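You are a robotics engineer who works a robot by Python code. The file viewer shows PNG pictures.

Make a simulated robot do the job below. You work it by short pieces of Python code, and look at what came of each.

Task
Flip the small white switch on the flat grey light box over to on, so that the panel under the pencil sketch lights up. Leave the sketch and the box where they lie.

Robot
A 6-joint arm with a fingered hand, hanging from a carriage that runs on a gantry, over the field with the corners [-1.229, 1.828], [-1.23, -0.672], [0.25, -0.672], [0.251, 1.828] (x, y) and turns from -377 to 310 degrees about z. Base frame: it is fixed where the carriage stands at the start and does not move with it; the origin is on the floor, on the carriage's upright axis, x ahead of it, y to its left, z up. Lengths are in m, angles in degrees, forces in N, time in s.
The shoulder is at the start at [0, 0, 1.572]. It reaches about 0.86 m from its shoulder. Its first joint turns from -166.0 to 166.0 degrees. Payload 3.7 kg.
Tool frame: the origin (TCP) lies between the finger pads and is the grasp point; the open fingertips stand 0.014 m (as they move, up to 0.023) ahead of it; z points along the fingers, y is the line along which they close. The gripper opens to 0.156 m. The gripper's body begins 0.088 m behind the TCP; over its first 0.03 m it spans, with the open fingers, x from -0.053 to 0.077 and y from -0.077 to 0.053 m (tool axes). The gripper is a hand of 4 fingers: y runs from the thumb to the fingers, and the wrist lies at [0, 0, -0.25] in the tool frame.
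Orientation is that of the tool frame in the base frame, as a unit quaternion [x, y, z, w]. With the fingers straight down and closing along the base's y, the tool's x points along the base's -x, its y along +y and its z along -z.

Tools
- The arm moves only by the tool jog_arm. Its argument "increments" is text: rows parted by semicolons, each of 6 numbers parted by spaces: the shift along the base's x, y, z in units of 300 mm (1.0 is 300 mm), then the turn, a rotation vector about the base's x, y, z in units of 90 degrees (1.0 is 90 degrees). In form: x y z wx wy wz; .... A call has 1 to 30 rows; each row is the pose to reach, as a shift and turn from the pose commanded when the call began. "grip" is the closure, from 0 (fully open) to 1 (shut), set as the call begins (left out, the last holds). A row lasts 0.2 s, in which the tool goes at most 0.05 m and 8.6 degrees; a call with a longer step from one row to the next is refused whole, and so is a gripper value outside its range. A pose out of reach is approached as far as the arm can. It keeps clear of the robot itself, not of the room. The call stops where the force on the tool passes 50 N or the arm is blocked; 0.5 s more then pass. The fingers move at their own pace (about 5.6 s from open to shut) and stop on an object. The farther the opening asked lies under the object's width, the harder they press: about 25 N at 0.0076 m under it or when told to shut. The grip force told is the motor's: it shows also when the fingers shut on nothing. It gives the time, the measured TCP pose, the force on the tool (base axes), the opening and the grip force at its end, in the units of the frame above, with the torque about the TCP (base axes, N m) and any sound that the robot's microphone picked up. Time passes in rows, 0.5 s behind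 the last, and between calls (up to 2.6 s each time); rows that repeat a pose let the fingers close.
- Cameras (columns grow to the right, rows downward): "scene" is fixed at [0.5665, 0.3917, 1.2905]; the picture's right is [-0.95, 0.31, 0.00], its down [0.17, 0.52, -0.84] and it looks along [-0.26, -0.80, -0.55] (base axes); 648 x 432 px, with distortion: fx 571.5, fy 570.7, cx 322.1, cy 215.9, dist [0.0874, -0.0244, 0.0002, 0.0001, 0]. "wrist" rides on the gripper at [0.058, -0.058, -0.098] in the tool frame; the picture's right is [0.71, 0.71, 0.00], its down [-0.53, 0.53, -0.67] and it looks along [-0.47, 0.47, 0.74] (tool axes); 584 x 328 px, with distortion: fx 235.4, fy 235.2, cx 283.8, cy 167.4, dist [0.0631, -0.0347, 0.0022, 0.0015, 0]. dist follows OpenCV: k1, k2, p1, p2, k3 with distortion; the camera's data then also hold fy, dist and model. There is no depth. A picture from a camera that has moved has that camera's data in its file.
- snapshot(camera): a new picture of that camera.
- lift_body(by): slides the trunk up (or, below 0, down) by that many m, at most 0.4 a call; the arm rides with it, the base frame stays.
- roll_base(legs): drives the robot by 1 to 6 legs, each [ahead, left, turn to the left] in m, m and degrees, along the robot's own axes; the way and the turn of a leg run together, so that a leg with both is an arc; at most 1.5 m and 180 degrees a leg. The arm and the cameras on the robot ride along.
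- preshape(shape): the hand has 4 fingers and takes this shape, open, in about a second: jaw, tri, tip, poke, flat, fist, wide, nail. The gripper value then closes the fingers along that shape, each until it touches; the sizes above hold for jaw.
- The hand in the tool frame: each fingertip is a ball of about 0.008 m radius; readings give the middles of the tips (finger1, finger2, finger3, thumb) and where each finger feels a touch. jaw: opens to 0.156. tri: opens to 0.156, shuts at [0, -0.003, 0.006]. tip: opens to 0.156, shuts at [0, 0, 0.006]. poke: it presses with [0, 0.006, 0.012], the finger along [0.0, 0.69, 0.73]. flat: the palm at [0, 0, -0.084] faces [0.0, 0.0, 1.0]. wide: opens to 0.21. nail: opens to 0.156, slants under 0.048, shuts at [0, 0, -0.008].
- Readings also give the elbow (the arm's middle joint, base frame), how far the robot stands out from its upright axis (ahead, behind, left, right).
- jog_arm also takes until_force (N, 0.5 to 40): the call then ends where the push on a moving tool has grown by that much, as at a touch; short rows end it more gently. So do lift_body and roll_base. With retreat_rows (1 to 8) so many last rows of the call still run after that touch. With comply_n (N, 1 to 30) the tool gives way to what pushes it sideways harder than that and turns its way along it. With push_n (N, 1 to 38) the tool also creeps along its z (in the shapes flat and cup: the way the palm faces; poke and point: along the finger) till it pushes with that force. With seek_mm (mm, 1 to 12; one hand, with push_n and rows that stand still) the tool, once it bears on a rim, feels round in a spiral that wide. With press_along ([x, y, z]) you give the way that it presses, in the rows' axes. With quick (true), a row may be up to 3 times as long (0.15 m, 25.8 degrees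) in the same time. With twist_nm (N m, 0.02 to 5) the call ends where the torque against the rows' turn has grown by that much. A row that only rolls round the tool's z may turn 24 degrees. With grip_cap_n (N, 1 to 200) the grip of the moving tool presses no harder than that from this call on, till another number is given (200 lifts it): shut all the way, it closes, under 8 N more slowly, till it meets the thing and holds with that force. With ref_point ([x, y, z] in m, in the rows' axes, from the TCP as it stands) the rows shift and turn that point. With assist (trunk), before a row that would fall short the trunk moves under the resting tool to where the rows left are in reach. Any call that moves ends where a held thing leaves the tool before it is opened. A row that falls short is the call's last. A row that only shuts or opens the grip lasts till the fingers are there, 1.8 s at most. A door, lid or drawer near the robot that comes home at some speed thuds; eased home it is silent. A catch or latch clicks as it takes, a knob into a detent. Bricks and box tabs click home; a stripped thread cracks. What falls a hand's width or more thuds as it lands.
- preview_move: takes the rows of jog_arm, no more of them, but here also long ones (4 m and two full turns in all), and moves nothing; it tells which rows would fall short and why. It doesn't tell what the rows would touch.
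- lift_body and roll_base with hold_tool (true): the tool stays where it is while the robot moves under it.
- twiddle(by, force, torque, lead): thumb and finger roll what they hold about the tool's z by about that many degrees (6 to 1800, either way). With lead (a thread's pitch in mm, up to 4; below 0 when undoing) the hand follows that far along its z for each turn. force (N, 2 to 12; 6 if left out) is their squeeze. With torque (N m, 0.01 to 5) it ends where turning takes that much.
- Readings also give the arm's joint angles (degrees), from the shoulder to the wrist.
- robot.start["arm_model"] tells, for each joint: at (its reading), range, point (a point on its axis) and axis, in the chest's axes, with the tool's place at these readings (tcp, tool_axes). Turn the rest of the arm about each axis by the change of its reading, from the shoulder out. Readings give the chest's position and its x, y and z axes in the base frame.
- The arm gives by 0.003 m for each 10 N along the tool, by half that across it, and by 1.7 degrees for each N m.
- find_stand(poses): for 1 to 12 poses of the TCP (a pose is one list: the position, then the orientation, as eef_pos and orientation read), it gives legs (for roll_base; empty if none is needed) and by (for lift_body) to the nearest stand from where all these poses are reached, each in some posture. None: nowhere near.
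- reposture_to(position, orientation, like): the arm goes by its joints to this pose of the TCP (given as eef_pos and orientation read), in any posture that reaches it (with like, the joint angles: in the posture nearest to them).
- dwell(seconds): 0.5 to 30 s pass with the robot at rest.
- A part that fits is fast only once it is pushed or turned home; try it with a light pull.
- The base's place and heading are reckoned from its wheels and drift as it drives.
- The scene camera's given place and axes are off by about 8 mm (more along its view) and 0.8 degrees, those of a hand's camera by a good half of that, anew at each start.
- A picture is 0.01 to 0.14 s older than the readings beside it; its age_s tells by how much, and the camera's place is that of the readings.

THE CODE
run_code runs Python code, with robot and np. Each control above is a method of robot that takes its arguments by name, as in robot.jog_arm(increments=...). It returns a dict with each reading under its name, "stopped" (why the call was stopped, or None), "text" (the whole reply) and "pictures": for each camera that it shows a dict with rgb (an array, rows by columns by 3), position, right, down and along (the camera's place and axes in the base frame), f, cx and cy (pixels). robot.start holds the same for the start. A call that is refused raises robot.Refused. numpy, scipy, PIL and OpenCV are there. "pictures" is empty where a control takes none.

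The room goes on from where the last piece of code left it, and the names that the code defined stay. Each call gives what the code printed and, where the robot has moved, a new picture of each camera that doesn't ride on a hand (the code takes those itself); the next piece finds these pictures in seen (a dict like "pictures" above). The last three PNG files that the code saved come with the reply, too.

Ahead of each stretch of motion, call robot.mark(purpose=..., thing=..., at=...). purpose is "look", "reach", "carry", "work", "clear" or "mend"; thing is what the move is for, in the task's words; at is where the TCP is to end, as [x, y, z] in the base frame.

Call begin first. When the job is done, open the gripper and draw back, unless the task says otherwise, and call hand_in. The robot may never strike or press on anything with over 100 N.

Request:
begin()

```text
The code runs in /workdir/runs/start0.
time_s: 0.0
eef_pos: [0.2104, -0.3169, 0.9812]
orientation: [0.0, 1.0, 0.001, 0.0]
wrist_force: [-0.3, -0.2, 0.7]
moment: [-0.02, 0.02, 0.01]
width: 0.1559
grip_force: 0.1
shape: jaw
fingertips: [[0.0859, 0.0007, 0.0067], [0.0004, 0.0863, 0.0062], [-0.0867, -0.0003, 0.0058], [0.0002, -0.0859, 0.0062]]
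joint angles: [66.8, 20.9, 0.0, 69.1, -67.7, -90.0, -89.1]
elbow: [0.0609, -0.1412, 1.2686]
trunk travel left (down, up): [-0.638, 0.041]
robot x, y, heading: [0.0022, 0.0007, -0.1]
stands out: [0.305, 0.094, 0.094, 0.412]
chest position: [0.0003, 0.0006, 1.5723]
chest axes: [[1.0, 0.0, 0.0], [0.0, 1.0, 0.0], [0.0, 0.0, 1.0]]
at 0 s; pictures: scene
```

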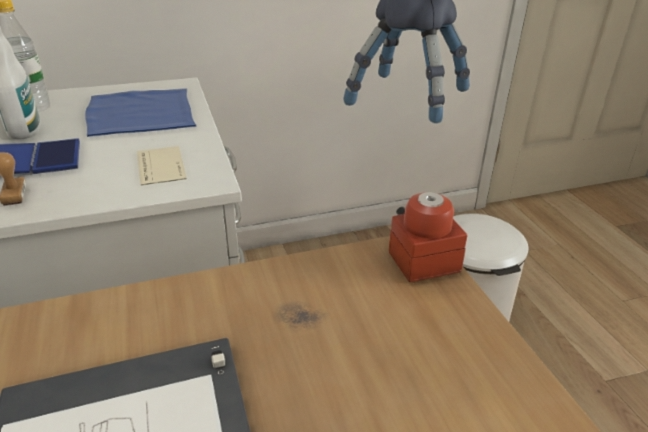

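```python
from PIL import Image
import cv2
print(robot.start.keys())
print(robot.start['arm_model'])
s=robot.snapshot(camera='scene'); w=robot.snapshot(camera='wrist')
S=s['pictures']['scene']; W=w['pictures']['wrist']
print({k:v for k,v in S.items() if k!='rgb'})
print({k:v for k,v in W.items() if k!='rgb'})
Image.fromarray(S['rgb']).resize((1296,864),Image.LANCZOS).save('s.png')
Image.fromarray(S['rgb'][325:395,180:260]).resize((960,840),Image.BICUBIC).save('sz.png')
Image.fromarray(W['rgb']).resize((1168,656),Image.LANCZOS).save('w.png')
```

```text
dict_keys(['stopped', 'text', 'time_s', 'eef_pos', 'orientation', 'wrist_force', 'moment', 'width', 'grip_force', 'shape', 'fingertips', 'joint angles', 'elbow', 'trunk travel left (down, up)', 'robot x, y, heading', 'stands out', 'chest position', 'chest axes', 'pictures', 'arm_model'])
{'at': [66.77, 20.92, 0.0, 69.08, -67.7, -90.0, -89.07], 'range': [[-164.0, 164.0], [-66.0, 124.0], [0.0, 0.0], [2.0, 147.0], [-84.0, 84.0], [-115.0, 115.0], [-172.0, 172.0]], 'point': [[0.0, 0.0, 0.0984], [0.0, 0.0, 0.0], [0.0143, -0.0334, -0.0951], [0.0607, -0.1415, -0.3045], [0.1366, -0.3183, -0.3396], [0.2098, -0.3171, -0.3396], [0.2098, -0.3171, -0.4096]], 'axis': [[0.0, 0.0, -1.0], [-0.9189, -0.3944, 0.0], [0.0, 0.0, 0.0], [-0.9189, -0.3944, 0.0], [0.0, 0.0, -1.0], [0.0162, -0.9999, 0.0], [0.0, 0.0, -1.0]], 'slides': [False, False, False, False, False, False, False], 'tcp': [0.2098, -0.3171, -0.5899], 'tool_axes': [[-1.0, 0.0, 0.0], [0.0, 1.0, 0.0], [0.0, 0.0, -1.0]]}
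{'position': array([0.5665, 0.3917, 1.2905]), 'right': array([-0.9515,  0.3075,  0.    ]), 'down': array([ 0.1678,  0.5192, -0.838 ]), 'along': array([-0.2577, -0.7974, -0.5457]), 'f': 571.5, 'cx': 322.1, 'cy': 215.9, 'fy': 570.7, 'dist': array([ 0.0874, -0.0244,  0.0002,  0.0001,  0.    ]), 'model': 'radial', 'age_s': 0.06}
{'position': array([ 0.1521, -0.3752,  1.08  ]), 'right': array([-7.074e-01,  7.068e-01, -2.000e-04]), 'down': array([0.5264, 0.5269, 0.6674]), 'along': array([ 0.4718,  0.4719, -0.7447]), 'f': 235.4, 'cx': 283.8, 'cy': 167.4, 'fy': 235.2, 'dist': array([ 0.0631, -0.0347,  0.0022,  0.0015,  0.    ]), 'model': 'radial', 'age_s': 0.023}
at 0 s; pictures: s.png, sz.png, w.png
```

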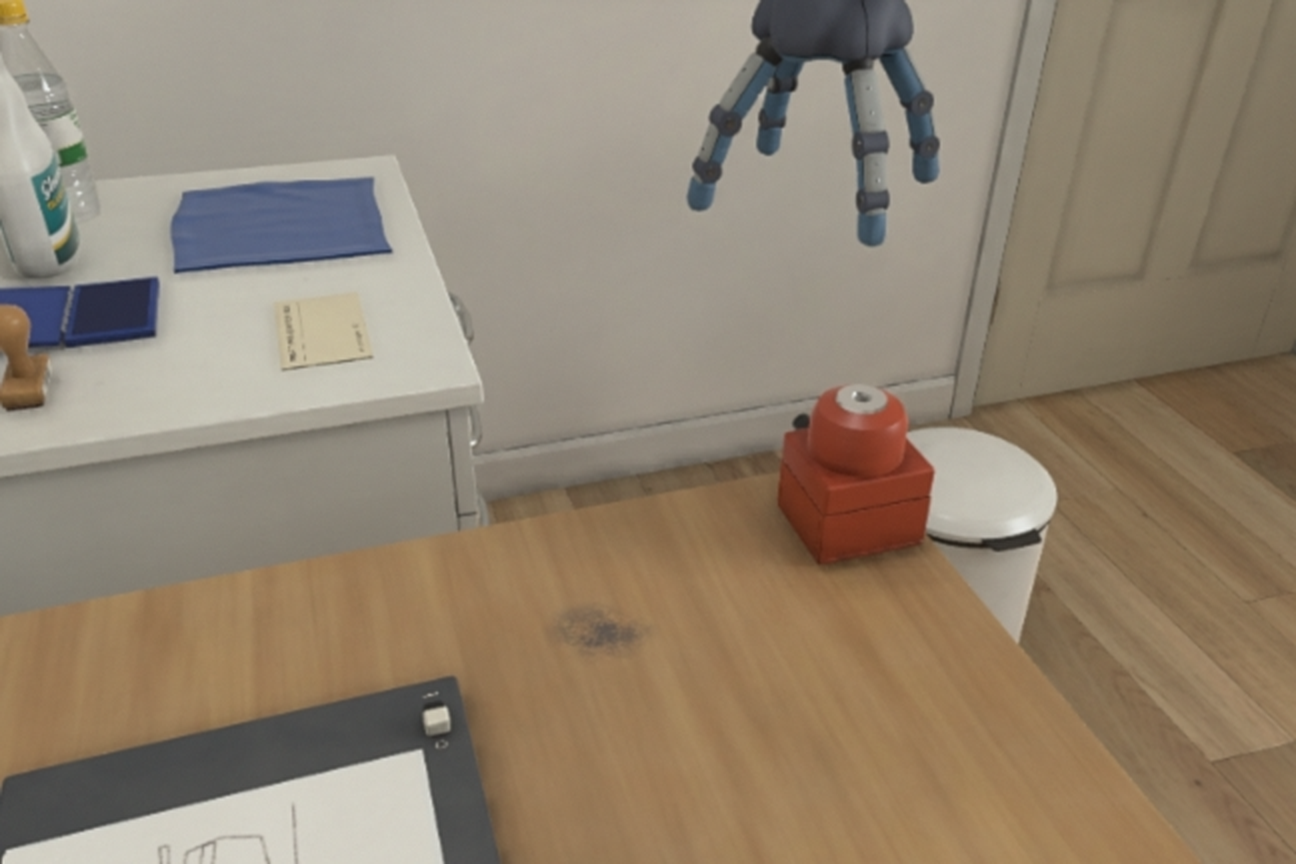

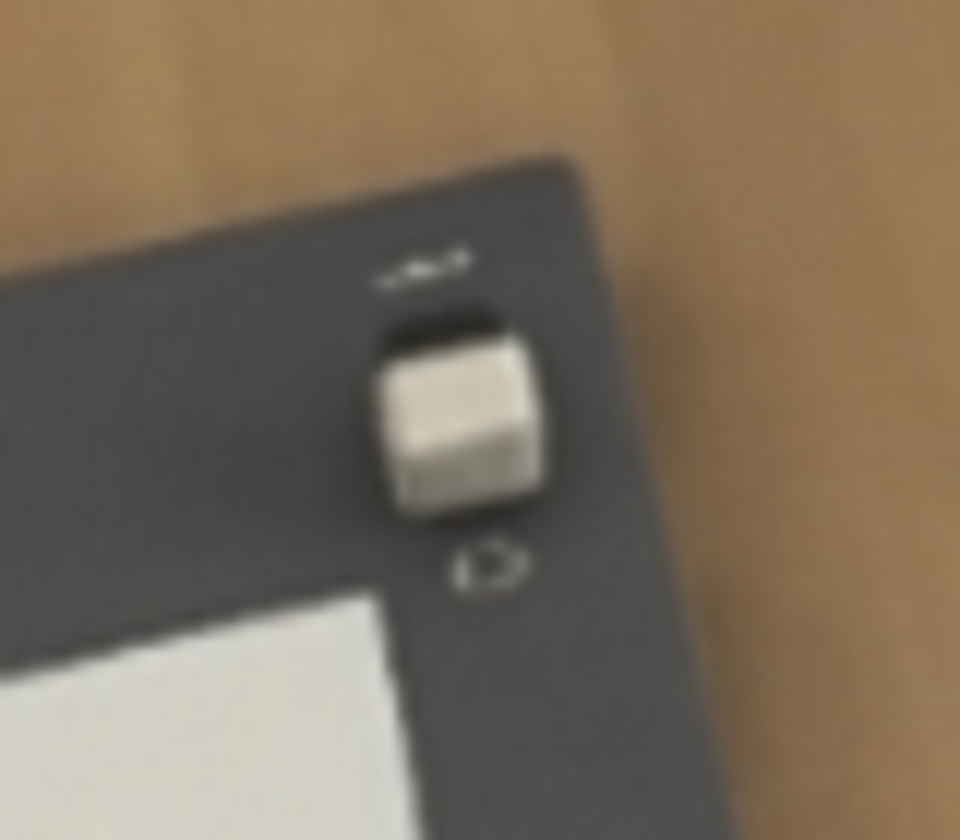

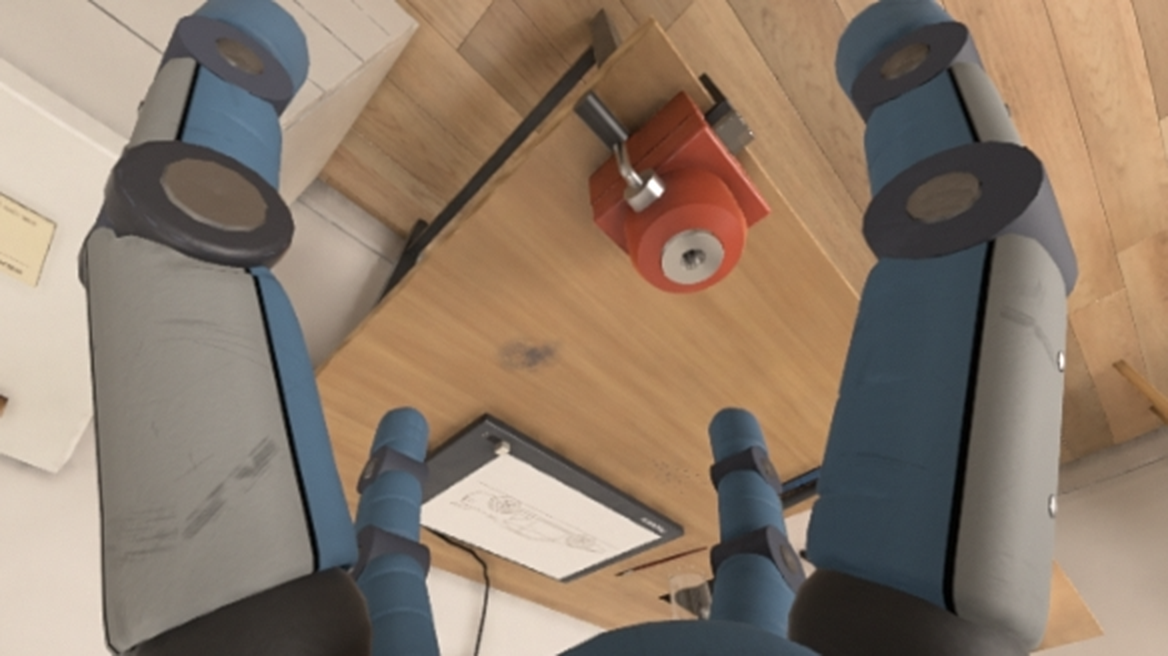

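```python
def avg(cam,n=8):
    ps=[robot.snapshot(camera=cam)['pictures'][cam] for _ in range(n)]
    P=dict(ps[0]); P['rgb']=np.mean([p['rgb'].astype(float) for p in ps],0).round().astype(np.uint8); return P
def K(P): return np.array([[P['f'],0,P['cx']],[0,P['fy'],P['cy']],[0,0,1]])
def Rm(P): return np.array([P['right'],P['down'],P['along']]).T
def ray(P,u,v):
    x=cv2.undistortPoints(np.array([[[u,v]]],float),K(P),np.array(P['dist']))[0,0]
    d=Rm(P)@np.array([x[0],x[1],1]); return d/np.linalg.norm(d)
def proj(P,X):
    c=Rm(P).T@(np.array(X,float)-P['position'])
    return cv2.projectPoints(c[None],np.zeros(3),np.zeros(3),K(P),np.array(P['dist']))[0][0,0]
def tri(obs):
    A=np.zeros((3,3));b=np.zeros(3)
    for P,u,v in obs:
        d=ray(P,u,v);M=np.eye(3)-np.outer(d,d);A+=M;b+=M@P['position']
    X=np.linalg.solve(A,b)
    return X,[np.round(proj(P,X)-[u,v],1) for P,u,v in obs]
def onz(P,u,v,z):
    d=ray(P,u,v); return P['position']+d*(z-P['position'][2])/d[2]
def crop(P,u0,v0,u1,v1,k,name):
    Image.fromarray(P['rgb'][v0:v1,u0:u1]).resize(((u1-u0)*k,(v1-v0)*k),Image.BICUBIC).save(name)
S=avg('scene');W=avg('wrist')
crop(W,200,195,360,305,7,'w.png')
crop(W,230,200,275,240,20,'wz.png')
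crop(S,195,330,245,385,18,'sz.png')
```

```text
at 0 s; pictures: w.png, wz.png, sz.png
```

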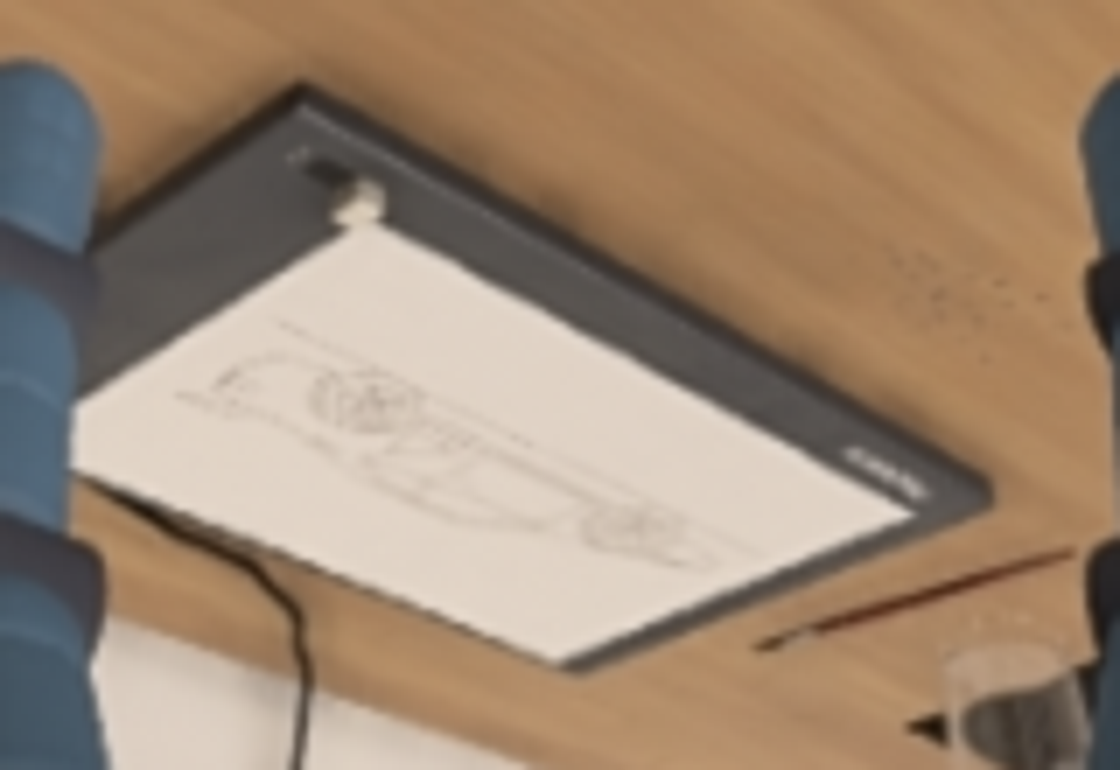

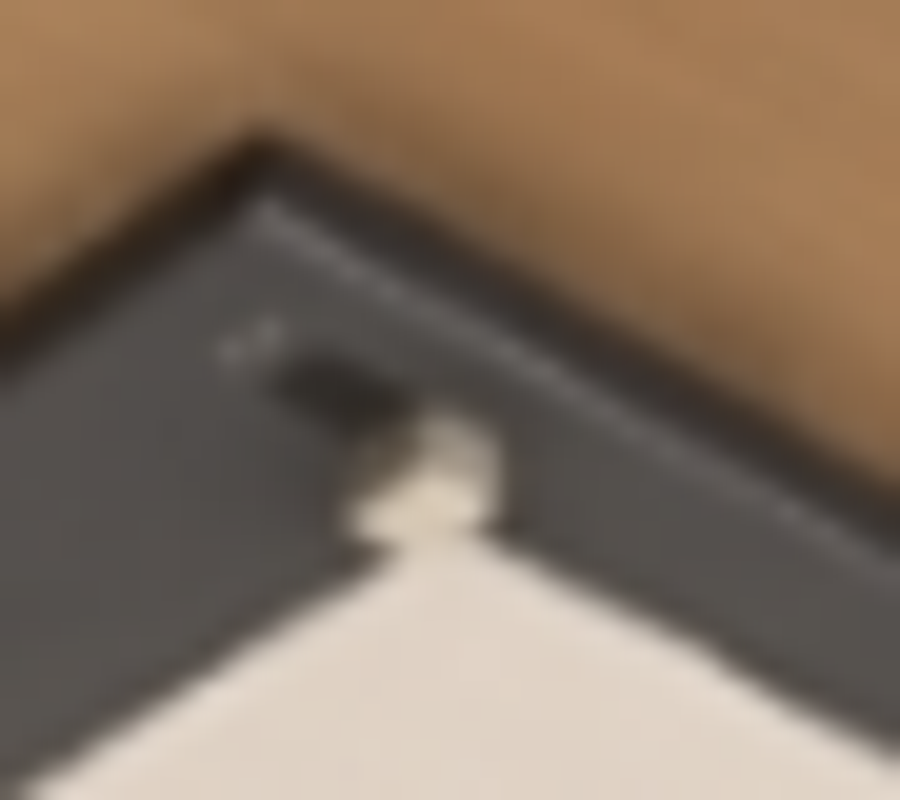

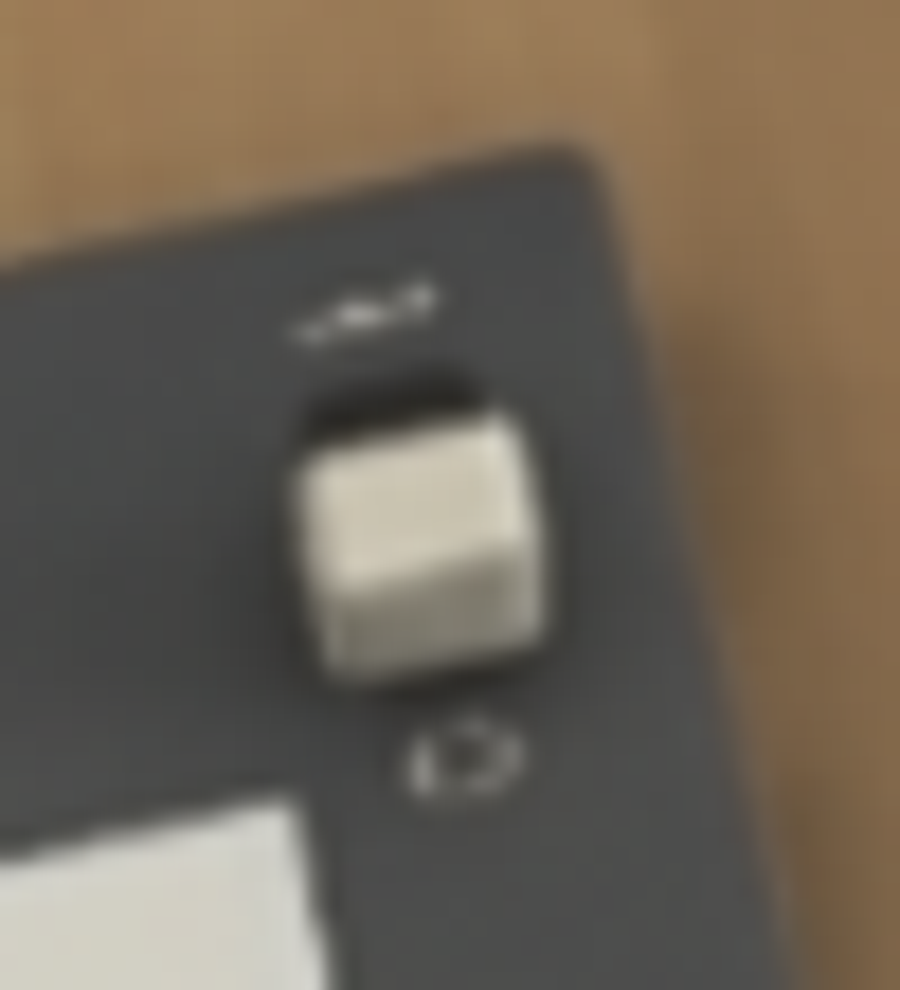

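```python
def sp(x,y): return (S,195+(x+.5)/18-.5,330+(y+.5)/18-.5)
def wp(x,y): return (W,230+(x+.5)/20-.5,200+(y+.5)/20-.5)
pts={'corner':[sp(590,135),wp(262,205)],'I':[sp(368,314),wp(252,342)],'top':[sp(415,500),wp(415,510)],
'stain':[(S,300,315),(W,263,177)],'sharp':[(S,430.5,199),(W,346.3,129)]}
for k,o in pts.items(): print(k,tri(o))
for z in (0.74,0.75,0.76,0.77):
    print(z,[ (n,np.round(onz(*p,z),4)) for n,p in dict(c=sp(590,135),I=sp(368,314),O=sp(465,760),e=(S,249.5,431),l=(S,3,387.5),pap=sp(295,800)).items()])
    print('  W',[ (n,np.round(onz(*p,z),4)) for n,p in dict(c=wp(262,205),I=wp(252,342),e=(W,200+995/7,195+497/7),f=(W,200+575/7,195+675/7)).items()])
# fingertips in scene
from scipy.spatial.transform import Rotation as R
r=robot.start; Rt=R.from_quat(r['orientation'])
for t in r['fingertips']: print(proj(S,np.array(r['eef_pos'])+Rt.apply(t))*2, proj(W,np.array(r['eef_pos'])+Rt.apply(t))*2)
```

```text
corner (array([ 0.51442414, -0.14768353,  0.75769487]), [array([3.7, 2.2]), array([-2.3,  1.2])])
I (array([ 0.53233954, -0.13412834,  0.75935197]), [array([3.5, 2.2]), array([-2.1,  1.1])])
top (array([ 0.53282599, -0.10806624,  0.76831826]), [array([3.3, 1.9]), array([-1.9,  1. ])])
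stain (array([ 0.41355979, -0.17465116,  0.74506558]), [array([1.3, 0.6]), array([-0.9,  0.4])])
sharp (array([ 0.20285303, -0.22883539,  0.86214599]), [array([-0.2,  0. ]), array([ 0.2, -0.1])])
0.74 [('c', array([ 0.5166, -0.1711,  0.74  ])), ('I', array([ 0.5348, -0.1585,  0.74  ])), ('O', array([ 0.5349, -0.1151,  0.74  ])), ('e', array([ 0.5177, -0.021 ,  0.74  ])), ('l', array([ 0.7805, -0.1743,  0.74  ])), ('pap', array([ 0.5464, -0.1152,  0.74  ]))]
  W [('c', array([ 0.5272, -0.1341,  0.74  ])), ('I', array([ 0.5484, -0.1187,  0.74  ])), ('e', array([0.5261, 0.2487, 0.74  ])), ('f', array([0.7911, 0.2552, 0.74  ]))]
0.75 [('c', array([ 0.5175, -0.1609,  0.75  ])), ('I', array([ 0.5354, -0.1485,  0.75  ])), ('O', array([ 0.5354, -0.1059,  0.75  ])), ('e', array([ 0.5186, -0.0135,  0.75  ])), ('l', array([ 0.7767, -0.164 ,  0.75  ])), ('pap', array([ 0.5468, -0.106 ,  0.75  ]))]
  W [('c', array([ 0.5161, -0.1412,  0.75  ])), ('I', array([ 0.5367, -0.1263,  0.75  ])), ('e', array([0.5151, 0.2304, 0.75  ])), ('f', array([0.7723, 0.2367, 0.75  ]))]
0.76 [('c', array([ 0.5184, -0.1506,  0.76  ])), ('I', array([ 0.536 , -0.1385,  0.76  ])), ('O', array([ 0.536 , -0.0967,  0.76  ])), ('e', array([ 0.5195, -0.006 ,  0.76  ])), ('l', array([ 0.7728, -0.1537,  0.76  ])), ('pap', array([ 0.5471, -0.0968,  0.76  ]))]
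  W [('c', array([ 0.5051, -0.1483,  0.76  ])), ('I', array([ 0.5251, -0.1338,  0.76  ])), ('e', array([0.5041, 0.212 , 0.76  ])), ('f', array([0.7535, 0.2182, 0.76  ]))]
0.77 [('c', array([ 0.5193, -0.1404,  0.77  ])), ('I', array([ 0.5365, -0.1285,  0.77  ])), ('O', array([ 0.5366, -0.0875,  0.77  ])), ('e', array([0.5204, 0.0015, 0.77  ])), ('l', array([ 0.7689, -0.1434,  0.77  ])), ('pap', array([ 0.5475, -0.0876,  0.77  ]))]
  W [('c', array([ 0.4941, -0.1554,  0.77  ])), ('I', array([ 0.5134, -0.1414,  0.77  ])), ('e', array([0.4931, 0.1937, 0.77  ])), ('f', array([0.7347, 0.1996, 0.77  ]))]
[919.08350602 192.50066098] [885.39097372  56.96021109]
[867.71182198 252.68234791] [735.81088186 435.60254481]
[698.71480735 220.02922566] [399.26754267 436.38491885]
[765.47697955 166.18785442] [253.31385924  54.44387055]
at 0 s; pictures: none, as the robot has not moved
```

```python
R0=R.from_quat([0,1,0,0])
for yaw in (0,45,90,135,180,-135,-90,-45):
    q=(R.from_euler('z',yaw,degrees=True)*R0).as_quat()
    poses=[[0.533,-0.085,0.86,*q],[0.533,-0.085,0.77,*q],[0.533,-0.125,0.77,*q],[0.533,-0.11,0.90,*q]]
    try:
        f=robot.find_stand(poses=[[float(x) for x in p] for p in poses]); print(yaw,f['text'])
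    except Exception as e: print(yaw,e)
def rows(L): return '; '.join(' '.join(f'{x:.5f}' for x in list(np.array(p)/0.3)+list(np.array(w)/90)) for p,w in L)
for yaw in (90,156,180,-90,-180):
    L=[((0,0,-0.0*i),(0,0,yaw*i/10)) for i in range(1,11)]
    print(yaw,robot.preview_move(increments=rows(L))['text'])
```

```text
0 legs: None
by: None
45 legs: None
by: None
90 legs: None
by: None
135 legs: None
by: None
180 legs: None
by: None
-135 legs: None
by: None
-90 legs: None
by: None
-45 legs: None
by: None
90 every row is in reach
fingertips at the last pose, as now bent (base frame): [[0.21, -0.403, 0.976], [0.124, -0.317, 0.976], [0.21, -0.231, 0.976], [0.296, -0.317, 0.976]]
156 would fall short: row 6, 7, 8, 9, 10 (row 6: joint 6 at its end (1 is at the shoulder); short by 0.001 m and 7.0 degrees; another posture of the arm reaches the last pose; with assist the robot looks for a place from which the rows are in reach)
fingertips at the last pose, as now bent (base frame): [[0.288, -0.352, 0.976], [0.175, -0.396, 0.976], [0.131, -0.282, 0.976], [0.245, -0.239, 0.976]]
180 would fall short: row 5, 6, 7, 8, 9, 10 (row 5: joint 6 at its end (1 is at the shoulder); short by 0.002 m and 3.0 degrees; another posture of the arm reaches the last pose; with assist the robot looks for a place from which the rows are in reach)
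fingertips at the last pose, as now bent (base frame): [[0.296, -0.317, 0.976], [0.21, -0.403, 0.976], [0.124, -0.317, 0.976], [0.21, -0.231, 0.976]]
-90 every row is in reach
fingertips at the last pose, as now bent (base frame): [[0.21, -0.231, 0.976], [0.296, -0.317, 0.976], [0.21, -0.403, 0.976], [0.124, -0.317, 0.976]]
-180 every row is in reach
fingertips at the last pose, as now bent (base frame): [[0.296, -0.317, 0.976], [0.21, -0.403, 0.976], [0.124, -0.317, 0.976], [0.21, -0.231, 0.976]]
at 0 s; pictures: scene
```

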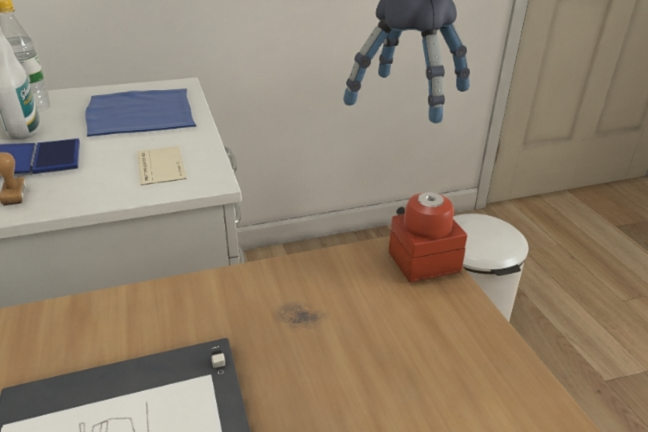

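```python
for yaw in (0,-90,180):
  q=(R.from_euler('z',yaw,degrees=True)*R0).as_quat()
  for p in ([0.2104,-0.3169,0.98],[0.3,-0.1,0.9],[0.4,-0.1,0.8],[0.45,-0.1,0.77],[0.5,-0.1,0.77],[0.533,-0.1,0.77],[0.533,-0.1,0.9]):
    f=robot.find_stand(poses=[[float(x) for x in [*p,*q]]]); print(yaw,p,f['text'].replace('\n',' '))
p0=np.array(robot.start['eef_pos'])
for tgt in ([0.533,-0.1,0.98],[0.533,-0.1,1.15],[0.533,-0.1,0.77]):
    d=np.array(tgt)-p0
    L=[(d*i/10,(0,0,-90*i/10)) for i in range(1,11)]
    print(tgt,robot.preview_move(increments=rows(L))['text'])
```

```text
0 [0.2104, -0.3169, 0.98] legs: [] by: -0.1
0 [0.3, -0.1, 0.9] legs: [] by: -0.1
0 [0.4, -0.1, 0.8] legs: [] by: -0.3
0 [0.45, -0.1, 0.77] legs: [[0.075, 0.0, 0.0]] by: -0.3
0 [0.5, -0.1, 0.77] legs: [[0.15, 0.0, 0.0]] by: -0.3
0 [0.533, -0.1, 0.77] legs: [[0.15, 0.0, 0.0]] by: -0.3
0 [0.533, -0.1, 0.9] legs: [[0.15, 0.075, 0.0]] by: -0.2
-90 [0.2104, -0.3169, 0.98] legs: [] by: -0.1
-90 [0.3, -0.1, 0.9] legs: [] by: -0.1
-90 [0.4, -0.1, 0.8] legs: [] by: -0.3
-90 [0.45, -0.1, 0.77] legs: [[0.075, 0.0, 0.0]] by: -0.3
-90 [0.5, -0.1, 0.77] legs: [[0.15, 0.0, 0.0]] by: -0.3
-90 [0.533, -0.1, 0.77] legs: [[0.15, 0.0, 0.0]] by: -0.3
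-90 [0.533, -0.1, 0.9] legs: [[0.15, 0.075, 0.0]] by: -0.2
180 [0.2104, -0.3169, 0.98] legs: [] by: -0.1
180 [0.3, -0.1, 0.9] legs: [] by: -0.1
180 [0.4, -0.1, 0.8] legs: [] by: -0.3
180 [0.45, -0.1, 0.77] legs: [[0.075, 0.0, 0.0]] by: -0.3
180 [0.5, -0.1, 0.77] legs: [[0.15, 0.0, 0.0]] by: -0.3
180 [0.533, -0.1, 0.77] legs: [[0.15, 0.0, 0.0]] by: -0.3
180 [0.533, -0.1, 0.9] legs: [[0.15, 0.075, 0.0]] by: -0.2
[0.533, -0.1, 0.98] would fall short: row 9, 10 (row 9: the arm is stretched; short by 0.015 m and 3.0 degrees; the last pose is in reach with the trunk moved by -0.2 m; with assist the robot looks for a place from which the rows are in reach)
fingertips at the last pose, as now bent (base frame): [[0.532, -0.014, 0.974], [0.618, -0.1, 0.974], [0.532, -0.186, 0.974], [0.446, -0.1, 0.974]]
[0.533, -0.1, 1.15] would fall short: row 1, 2, 3, 4, 5, 6, 7, 8, 9, 10 (row 1: joint 4 at its end (1 is at the shoulder); short by 0.011 m and 2.0 degrees; another posture of the arm reaches the last pose; with assist the robot looks for a place from which the rows are in reach)
fingertips at the last pose, as now bent (base frame): [[0.532, -0.014, 1.144], [0.618, -0.1, 1.144], [0.532, -0.186, 1.144], [0.446, -0.1, 1.144]]
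[0.533, -0.1, 0.77] would fall short: row 5, 6, 7, 8, 9, 10 (row 5: the arm is stretched; short by 0.01 m and 2.0 degrees; the last pose is in reach with the trunk moved by -0.4 m; with assist the robot looks for a place from which the rows are in reach)
fingertips at the last pose, as now bent (base frame): [[0.532, -0.014, 0.764], [0.618, -0.1, 0.764], [0.532, -0.186, 0.764], [0.446, -0.1, 0.764]]
at 0 s; pictures: scene
```

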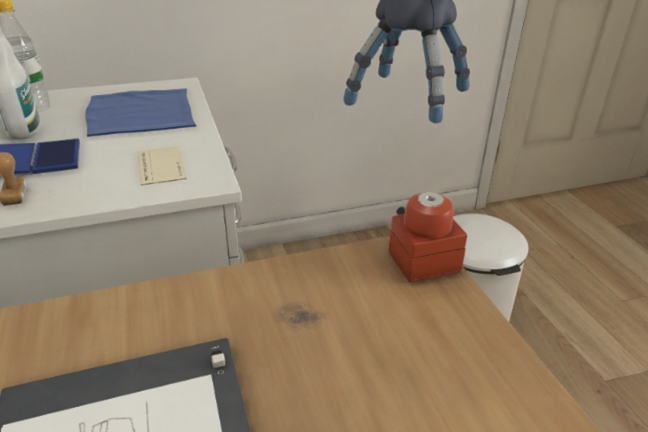

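```python
from scipy.optimize import least_squares
M=robot.start['arm_model']; q0=np.array(M['at']); rng=np.array(M['range']); idx=[0,1,3,4,5,6]
def fk(q):
    Rr=np.eye(3);t=np.zeros(3)
    for i in idx:
        a=np.array(M['axis'][i]);p=np.array(M['point'][i])
        Ri=R.from_rotvec(a/np.linalg.norm(a)*np.radians(q[i]-q0[i])).as_matrix()
        t=t+Rr@(p-Ri@p);Rr=Rr@Ri
    return Rr@np.array(M['tcp'])+t, Rr@np.array(M['tool_axes']).T
def ik(p,Rd,qi):
    def f(x):
        q=np.zeros(7);q[idx]=x;pp,RR=fk(q)
        return np.r_[(pp-p)*1000,R.from_matrix(RR@Rd.T).as_rotvec()*200]
    s=least_squares(f,np.clip(qi[idx],rng[idx,0]+.01,rng[idx,1]-.01),bounds=(rng[idx,0],rng[idx,1]))
    q=np.zeros(7);q[idx]=s.x;return q,np.linalg.norm(s.fun)
np.set_printoptions(precision=4,suppress=True,linewidth=160)
for rad in (0.30,0.34,0.38,0.42,0.46,0.5):
    q=q0.copy();print('rad',rad)
    for z in (-0.62,-0.59,-0.56,-0.53,-0.5,-0.46,-0.42):
        q,e=ik(np.array([rad*0.552,-rad*0.834,z]),R0.as_matrix(),q0);print('   ',z,np.round(q),round(e,1))
```

```text
rad 0.3
    -0.62 [ 69.   5.   0.  85. -63. -90. -96.] 0.0
    -0.59 [ 70.   8.   0.  86. -84. -91. -76.] 19.4
    -0.56 [  56.   -0.    0.  104.   -0. -104. -146.] 0.0
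    -0.53 [  56.    1.    0.  110.   -0. -110. -146.] 0.0
    -0.5 [  56.    1.    0.  115.   -0. -115. -146.] 5.3
    -0.46 [  56.   -1.    0.  123.   -0. -115. -146.] 30.1
    -0.42 [  56.   -3.    0.  131.   -0. -115. -146.] 53.8
rad 0.34
    -0.62 [  56.    7.    0.   83.   -0.  -90. -146.] 0.0
    -0.59 [ 68.  17.   0.  74. -84. -90. -74.] 8.4
    -0.56 [ 67.  15.   0.  80. -84. -92. -73.] 33.1
    -0.53 [  56.    7.    0.  102.   -0. -109. -146.] 0.0
    -0.5 [  56.    8.    0.  107.   -0. -115. -146.] 0.3
    -0.46 [  56.    6.    0.  114.   -0. -115. -146.] 26.5
    -0.42 [  56.    4.    0.  122.   -0. -115. -146.] 51.1
rad 0.38
    -0.62 [  56.   14.    0.   73.   -0.  -87. -146.] 0.0
    -0.59 [ 67.  21.   0.  69. -68. -90. -89.] 0.0
    -0.56 [ 67.  26.   0.  65. -84. -91. -73.] 16.2
    -0.53 [ 65.  30.   0.  60. -84. -93. -71.] 40.4
    -0.5 [ 65.  45.   0.  35. -84. -93. -71.] 59.7
    -0.46 [  56.   14.    0.  104.   -0. -115. -146.] 18.8
    -0.42 [  56.   13.    0.  112.    0. -115. -147.] 44.8
rad 0.42
    -0.62 [  56.   22.    0.   60.   -0.  -83. -146.] 0.0
    -0.59 [  56.   21.    0.   69.   -0.  -90. -146.] 0.0
    -0.56 [ 66.  31.   0.  59. -75. -90. -81.] 0.0
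    -0.53 [ 66.  36.   0.  53. -84. -91. -72.] 15.6
    -0.5 [ 65.  45.   0.  41. -84. -92. -71.] 34.3
    -0.46 [ 65.  56.   0.  24. -84. -92. -71.] 51.1
    -0.42 [  56.   22.    0.   99.   -0. -115. -146.] 33.7
rad 0.46
    -0.62 [  56.   33.    0.   42.   -0.  -75. -146.] 0.0
    -0.59 [  56.   30.    0.   54.   -0.  -84. -146.] 0.0
    -0.56 [  61.   31.    0.   59.  -30.  -90. -121.] 0.0
    -0.53 [ 65.  38.   0.  52. -70. -90. -85.] 0.0
    -0.5 [ 65.  45.   0.  44. -84. -90. -71.] 7.5
    -0.46 [ 65.  54.   0.  31. -84. -91. -71.] 25.9
    -0.42 [ 65.  64.   0.  18. -84. -91. -70.] 37.5
rad 0.5
    -0.62 [  56.   47.    0.   13.   -0.  -59. -146.] 9.1
    -0.59 [  56.   44.    0.   28.   -0.  -71. -146.] 0.0
    -0.56 [  56.   39.    0.   44.   -0.  -83. -146.] 0.0
    -0.53 [  59.   38.    0.   52.  -19.  -90. -130.] 0.0
    -0.5 [ 64.  45.   0.  45. -58. -90. -95.] 0.0
    -0.46 [  56.   38.    0.   68.   -0. -106. -146.] 0.0
    -0.42 [  56.   39.    0.   74.   -0. -113. -146.] 0.0
at 0 s; pictures: none, as the robot has not moved
```

```python
robot.mark(purpose='reach',thing='small white switch on the light box',at=[0.533,-0.085,0.772])
r=robot.preshape(shape='poke');print(r['text'])
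W1=avg('wrist',4);S1=avg('scene',4)
crop(W1,0,0,584,328,2,'w.png');crop(S1,320,0,500,140,6,'sz.png')
```

```text
time_s: 1.6
eef_pos: [0.2103, -0.3169, 0.9812]
orientation: [0.0, 1.0, 0.001, 0.0]
wrist_force: [-0.8, 0.2, -0.6]
moment: [0.0, 0.03, 0.0]
width: 0.0001
grip_force: 0.0
shape: poke
fingertips: [[0.0197, 0.0002, -0.0286], [-0.0002, 0.0223, -0.0302], [-0.0208, -0.0001, -0.0304], [0.0002, 0.0029, 0.0051]]
joint angles: [66.8, 20.9, 0.0, 69.1, -67.7, -90.0, -89.1]
elbow: [0.0629, -0.1441, 1.2666]
trunk travel left (down, up): [-0.638, 0.041]
robot x, y, heading: [0.0022, 0.0007, -0.1]
stands out: [0.299, 0.094, 0.094, 0.4]
chest position: [0.0003, 0.0006, 1.5723]
chest axes: [[1.0, 0.0, 0.0], [0.0, 1.0, 0.0], [0.0, 0.0, 1.0]]
at 2 s; pictures: scene, w.png, sz.png
```

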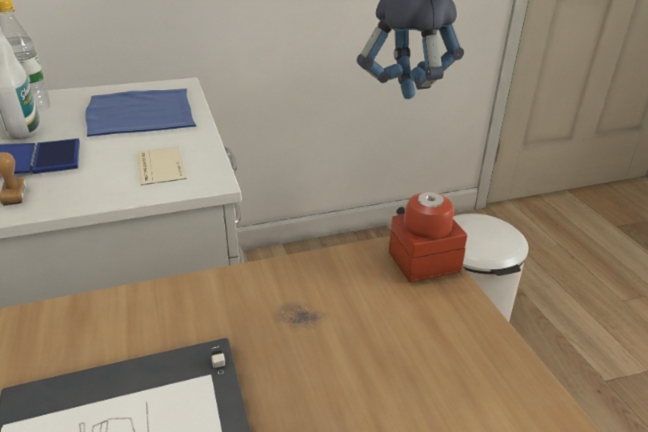

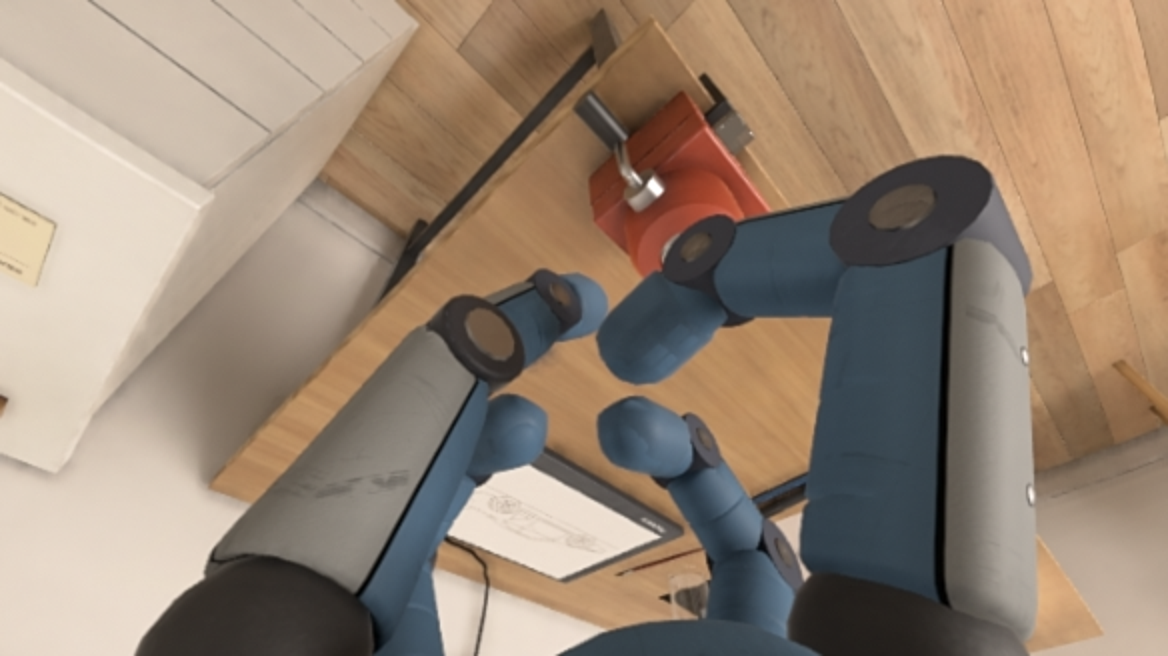

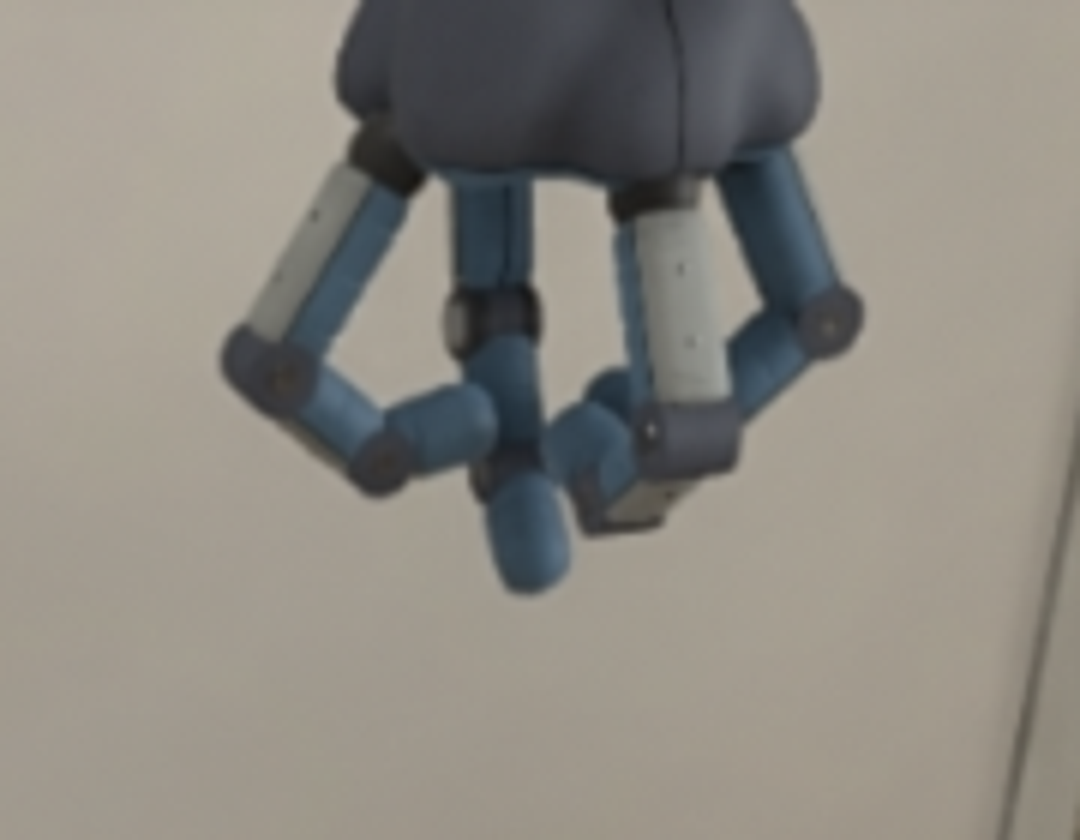

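```python
print(robot.preview_move(increments=rows([((0,0,-0.011*i),(0,0,0)) for i in range(1,11)]))['text'])
th=np.radians(90)
off=R.from_euler('z',th).apply(np.array(r['eef_pos'])-np.array(r['chest position']))[:2]
goal=np.array([0.535,-0.088])-off
V=np.array([[np.sin(th),-(1-np.cos(th))],[1-np.cos(th),np.sin(th)]])/th
leg=np.linalg.solve(V,goal);print(goal,leg)
robot.mark(purpose='reach',thing='small white switch on the light box',at=[0.535,-0.088,0.981])
r=robot.roll_base(legs=[[float(leg[0]),float(leg[1]),90]]);print(r['text'])
W2=avg('wrist',6);crop(W2,0,0,584,328,2,'w.png')
```

```text
would fall short: row 2 (row 2: the arm can't take that pose from this posture; short by 0.007 m and 0.0 degrees; another posture of the arm reaches the last pose; with assist the robot looks for a place from which the rows are in reach)
fingertips at the last pose, as now bent (base frame): [[0.19, -0.317, 0.901], [0.21, -0.295, 0.902], [0.231, -0.317, 0.902], [0.21, -0.314, 0.867]]
[ 0.2175 -0.298 ] [-0.0632 -0.4049]
time_s: 5.9
eef_pos: [0.5308, -0.0776, 0.9828]
orientation: [0.713, -0.701, 0.0, 0.0]
wrist_force: [0.5, -0.3, -1.1]
moment: [0.0, 0.0, -0.03]
width: 0.0001
grip_force: 0.1
shape: poke
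fingertips: [[0.0234, -0.0001, -0.0322], [0.0008, 0.0233, -0.0315], [-0.0232, -0.0003, -0.0318], [0.0002, -0.0005, 0.0058]]
joint angles: [66.8, 20.9, 0.0, 69.1, -67.7, -90.0, -89.1]
elbow: [0.358, -0.2284, 1.2655]
trunk travel left (down, up): [-0.638, 0.041]
robot x, y, heading: [0.2134, -0.2921, 91.0]
stands out: [0.299, 0.094, 0.094, 0.4]
chest position: [0.2178, -0.292, 1.5714]
chest axes: [[-0.0166, 0.9999, 0.0], [-0.9999, -0.0166, 0.0001], [0.0001, 0.0, 1.0]]
cut short: leg 1
at 6 s; pictures: scene, w.png
```

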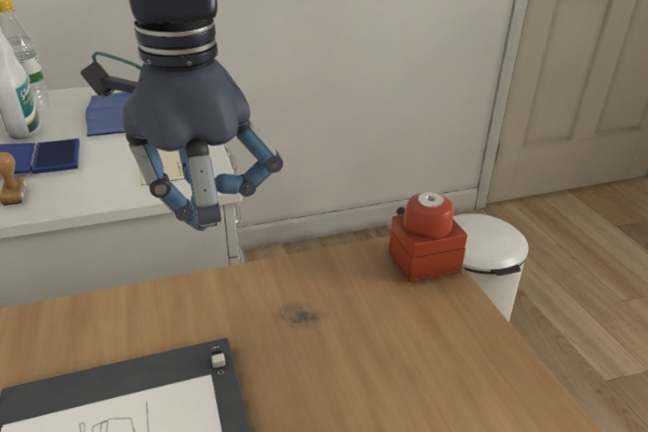

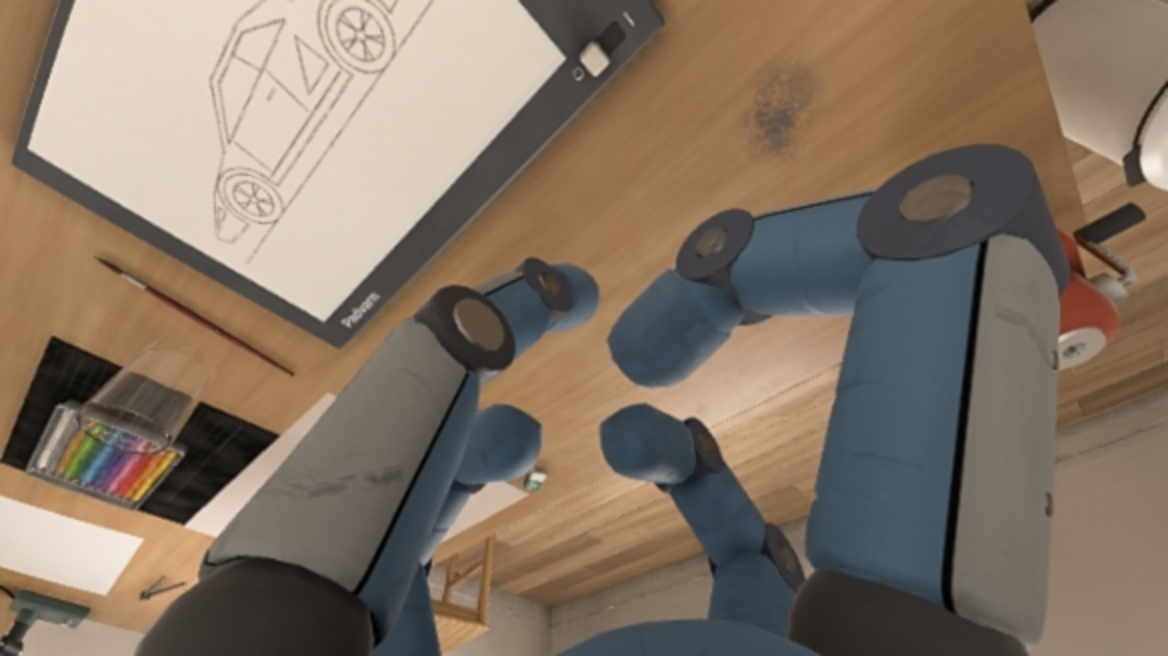

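```python
crop(W2,270,0,340,55,16,'wz.png')
for z in (0.75,0.755,0.76): print(z,[(n,onz(W2,u/2-.25,v/2-.25,z)) for n,(u,v) in dict(O=(578,74),I=(629,19),pap=(566,57)).items()])
Cp=np.array(r['chest position']);Ca=np.array(r['chest axes']).T
Rt=R.from_quat(r['orientation']).as_matrix();p=np.array(r['eef_pos'])
for dz in (0.01,0,-0.005,-0.01,-0.015,-0.02,-0.025,-0.03):
    print(dz,[ (np.round(ik(Ca.T@(p+[0,dy,dz]-Cp),Ca.T@Rt,q0)[0][4:]),round(ik(Ca.T@(p+[0,dy,dz]-Cp),Ca.T@Rt,q0)[1],1)) for dy in (-0.005,-0.025,-0.045)])
```

```text
0.75 [('O', array([ 0.5308, -0.0858,  0.75  ])), ('I', array([ 0.5308, -0.1263,  0.75  ])), ('pap', array([ 0.5426, -0.0868,  0.75  ]))]
0.755 [('O', array([ 0.5318, -0.0866,  0.755 ])), ('I', array([ 0.5317, -0.1265,  0.755 ])), ('pap', array([ 0.5434, -0.0876,  0.755 ]))]
0.76 [('O', array([ 0.5327, -0.0873,  0.76  ])), ('I', array([ 0.5326, -0.1266,  0.76  ])), ('pap', array([ 0.5441, -0.0883,  0.76  ]))]
0.01 [(array([-84., -90., -74.]), np.float64(2.5)), (array([-84., -90., -77.]), np.float64(7.6)), (array([-84., -91., -80.]), np.float64(11.9))]
0 [(array([-73., -90., -85.]), np.float64(0.0)), (array([-82., -90., -79.]), np.float64(0.0)), (array([-84., -90., -80.]), np.float64(3.5))]
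-0.005 [(array([-64., -90., -93.]), np.float64(0.0)), (array([-74., -90., -87.]), np.float64(0.0)), (array([-82., -90., -82.]), np.float64(0.0))]
-0.01 [(array([ -53.,  -90., -103.]), np.float64(0.0)), (array([-64., -90., -96.]), np.float64(0.0)), (array([-73., -90., -91.]), np.float64(0.0))]
-0.015 [(array([ -37.,  -90., -117.]), np.float64(0.0)), (array([ -51.,  -90., -108.]), np.float64(0.0)), (array([ -62.,  -90., -101.]), np.float64(0.0))]
-0.02 [(array([   1.,  -90., -148.]), np.float64(0.0)), (array([ -32.,  -90., -124.]), np.float64(0.0)), (array([ -47.,  -90., -114.]), np.float64(0.0))]
-0.025 [(array([   0.,  -89., -147.]), np.float64(0.0)), (array([   0.,  -90., -150.]), np.float64(0.0)), (array([ -18.,  -90., -138.]), np.float64(0.0))]
-0.03 [(array([   0.,  -88., -147.]), np.float64(0.0)), (array([   0.,  -88., -150.]), np.float64(0.0)), (array([   0.,  -89., -153.]), np.float64(0.0))]
at 6 s; pictures: wz.png
```

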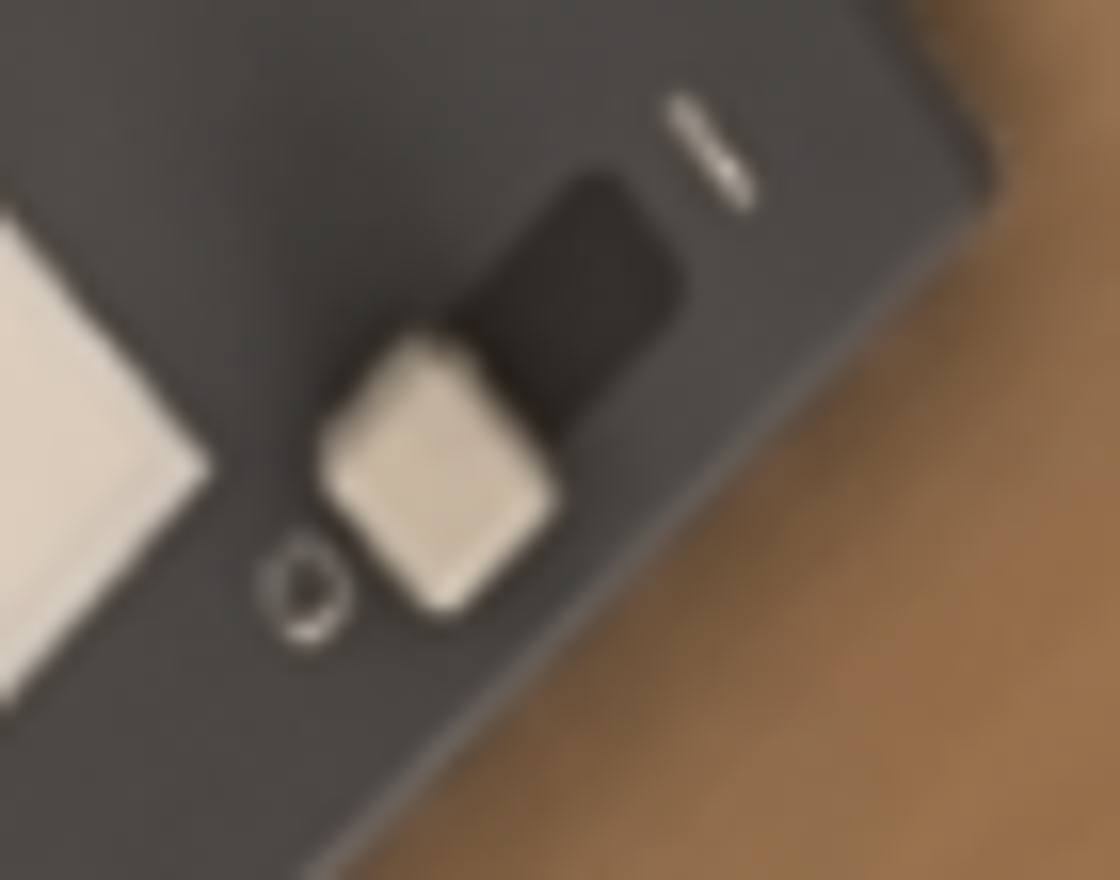

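```python
r2=r
robot.mark(purpose='reach',thing='small white switch on the light box',at=[0.531,-0.078,0.808])
r=robot.lift_body(by=-0.175);print(r['text']);r3=r
W3=avg('wrist',8);S3=avg('scene',6);crop(W3,0,0,584,328,2,'w.png');crop(W3,260,30,380,170,8,'wz.png')
print(W2['position'],W3['position'])
```

```text
time_s: 8.5
eef_pos: [0.5317, -0.0778, 0.8068]
orientation: [0.713, -0.701, 0.0, 0.0]
wrist_force: [0.4, -0.5, -0.2]
moment: [0.0, -0.02, 0.01]
width: 0.0001
grip_force: 0.0
shape: poke
fingertips: [[0.0234, -0.0001, -0.0322], [0.0008, 0.0233, -0.0315], [-0.0232, -0.0003, -0.0318], [0.0002, -0.0005, 0.0058]]
joint angles: [66.8, 20.8, 0.0, 69.2, -67.5, -90.0, -89.3]
elbow: [0.3577, -0.2285, 1.093]
trunk travel left (down, up): [-0.463, 0.216]
robot x, y, heading: [0.2135, -0.2921, 91.0]
stands out: [0.299, 0.094, 0.094, 0.4]
chest position: [0.2172, -0.2924, 1.3964]
chest axes: [[-0.0167, 0.9999, 0.0], [-0.9999, -0.0167, 0.0], [0.0, 0.0, 1.0]]
[ 0.5907 -0.1351  1.0802] [ 0.5912 -0.136   0.9066]
at 8 s; pictures: scene, w.png, wz.png
```

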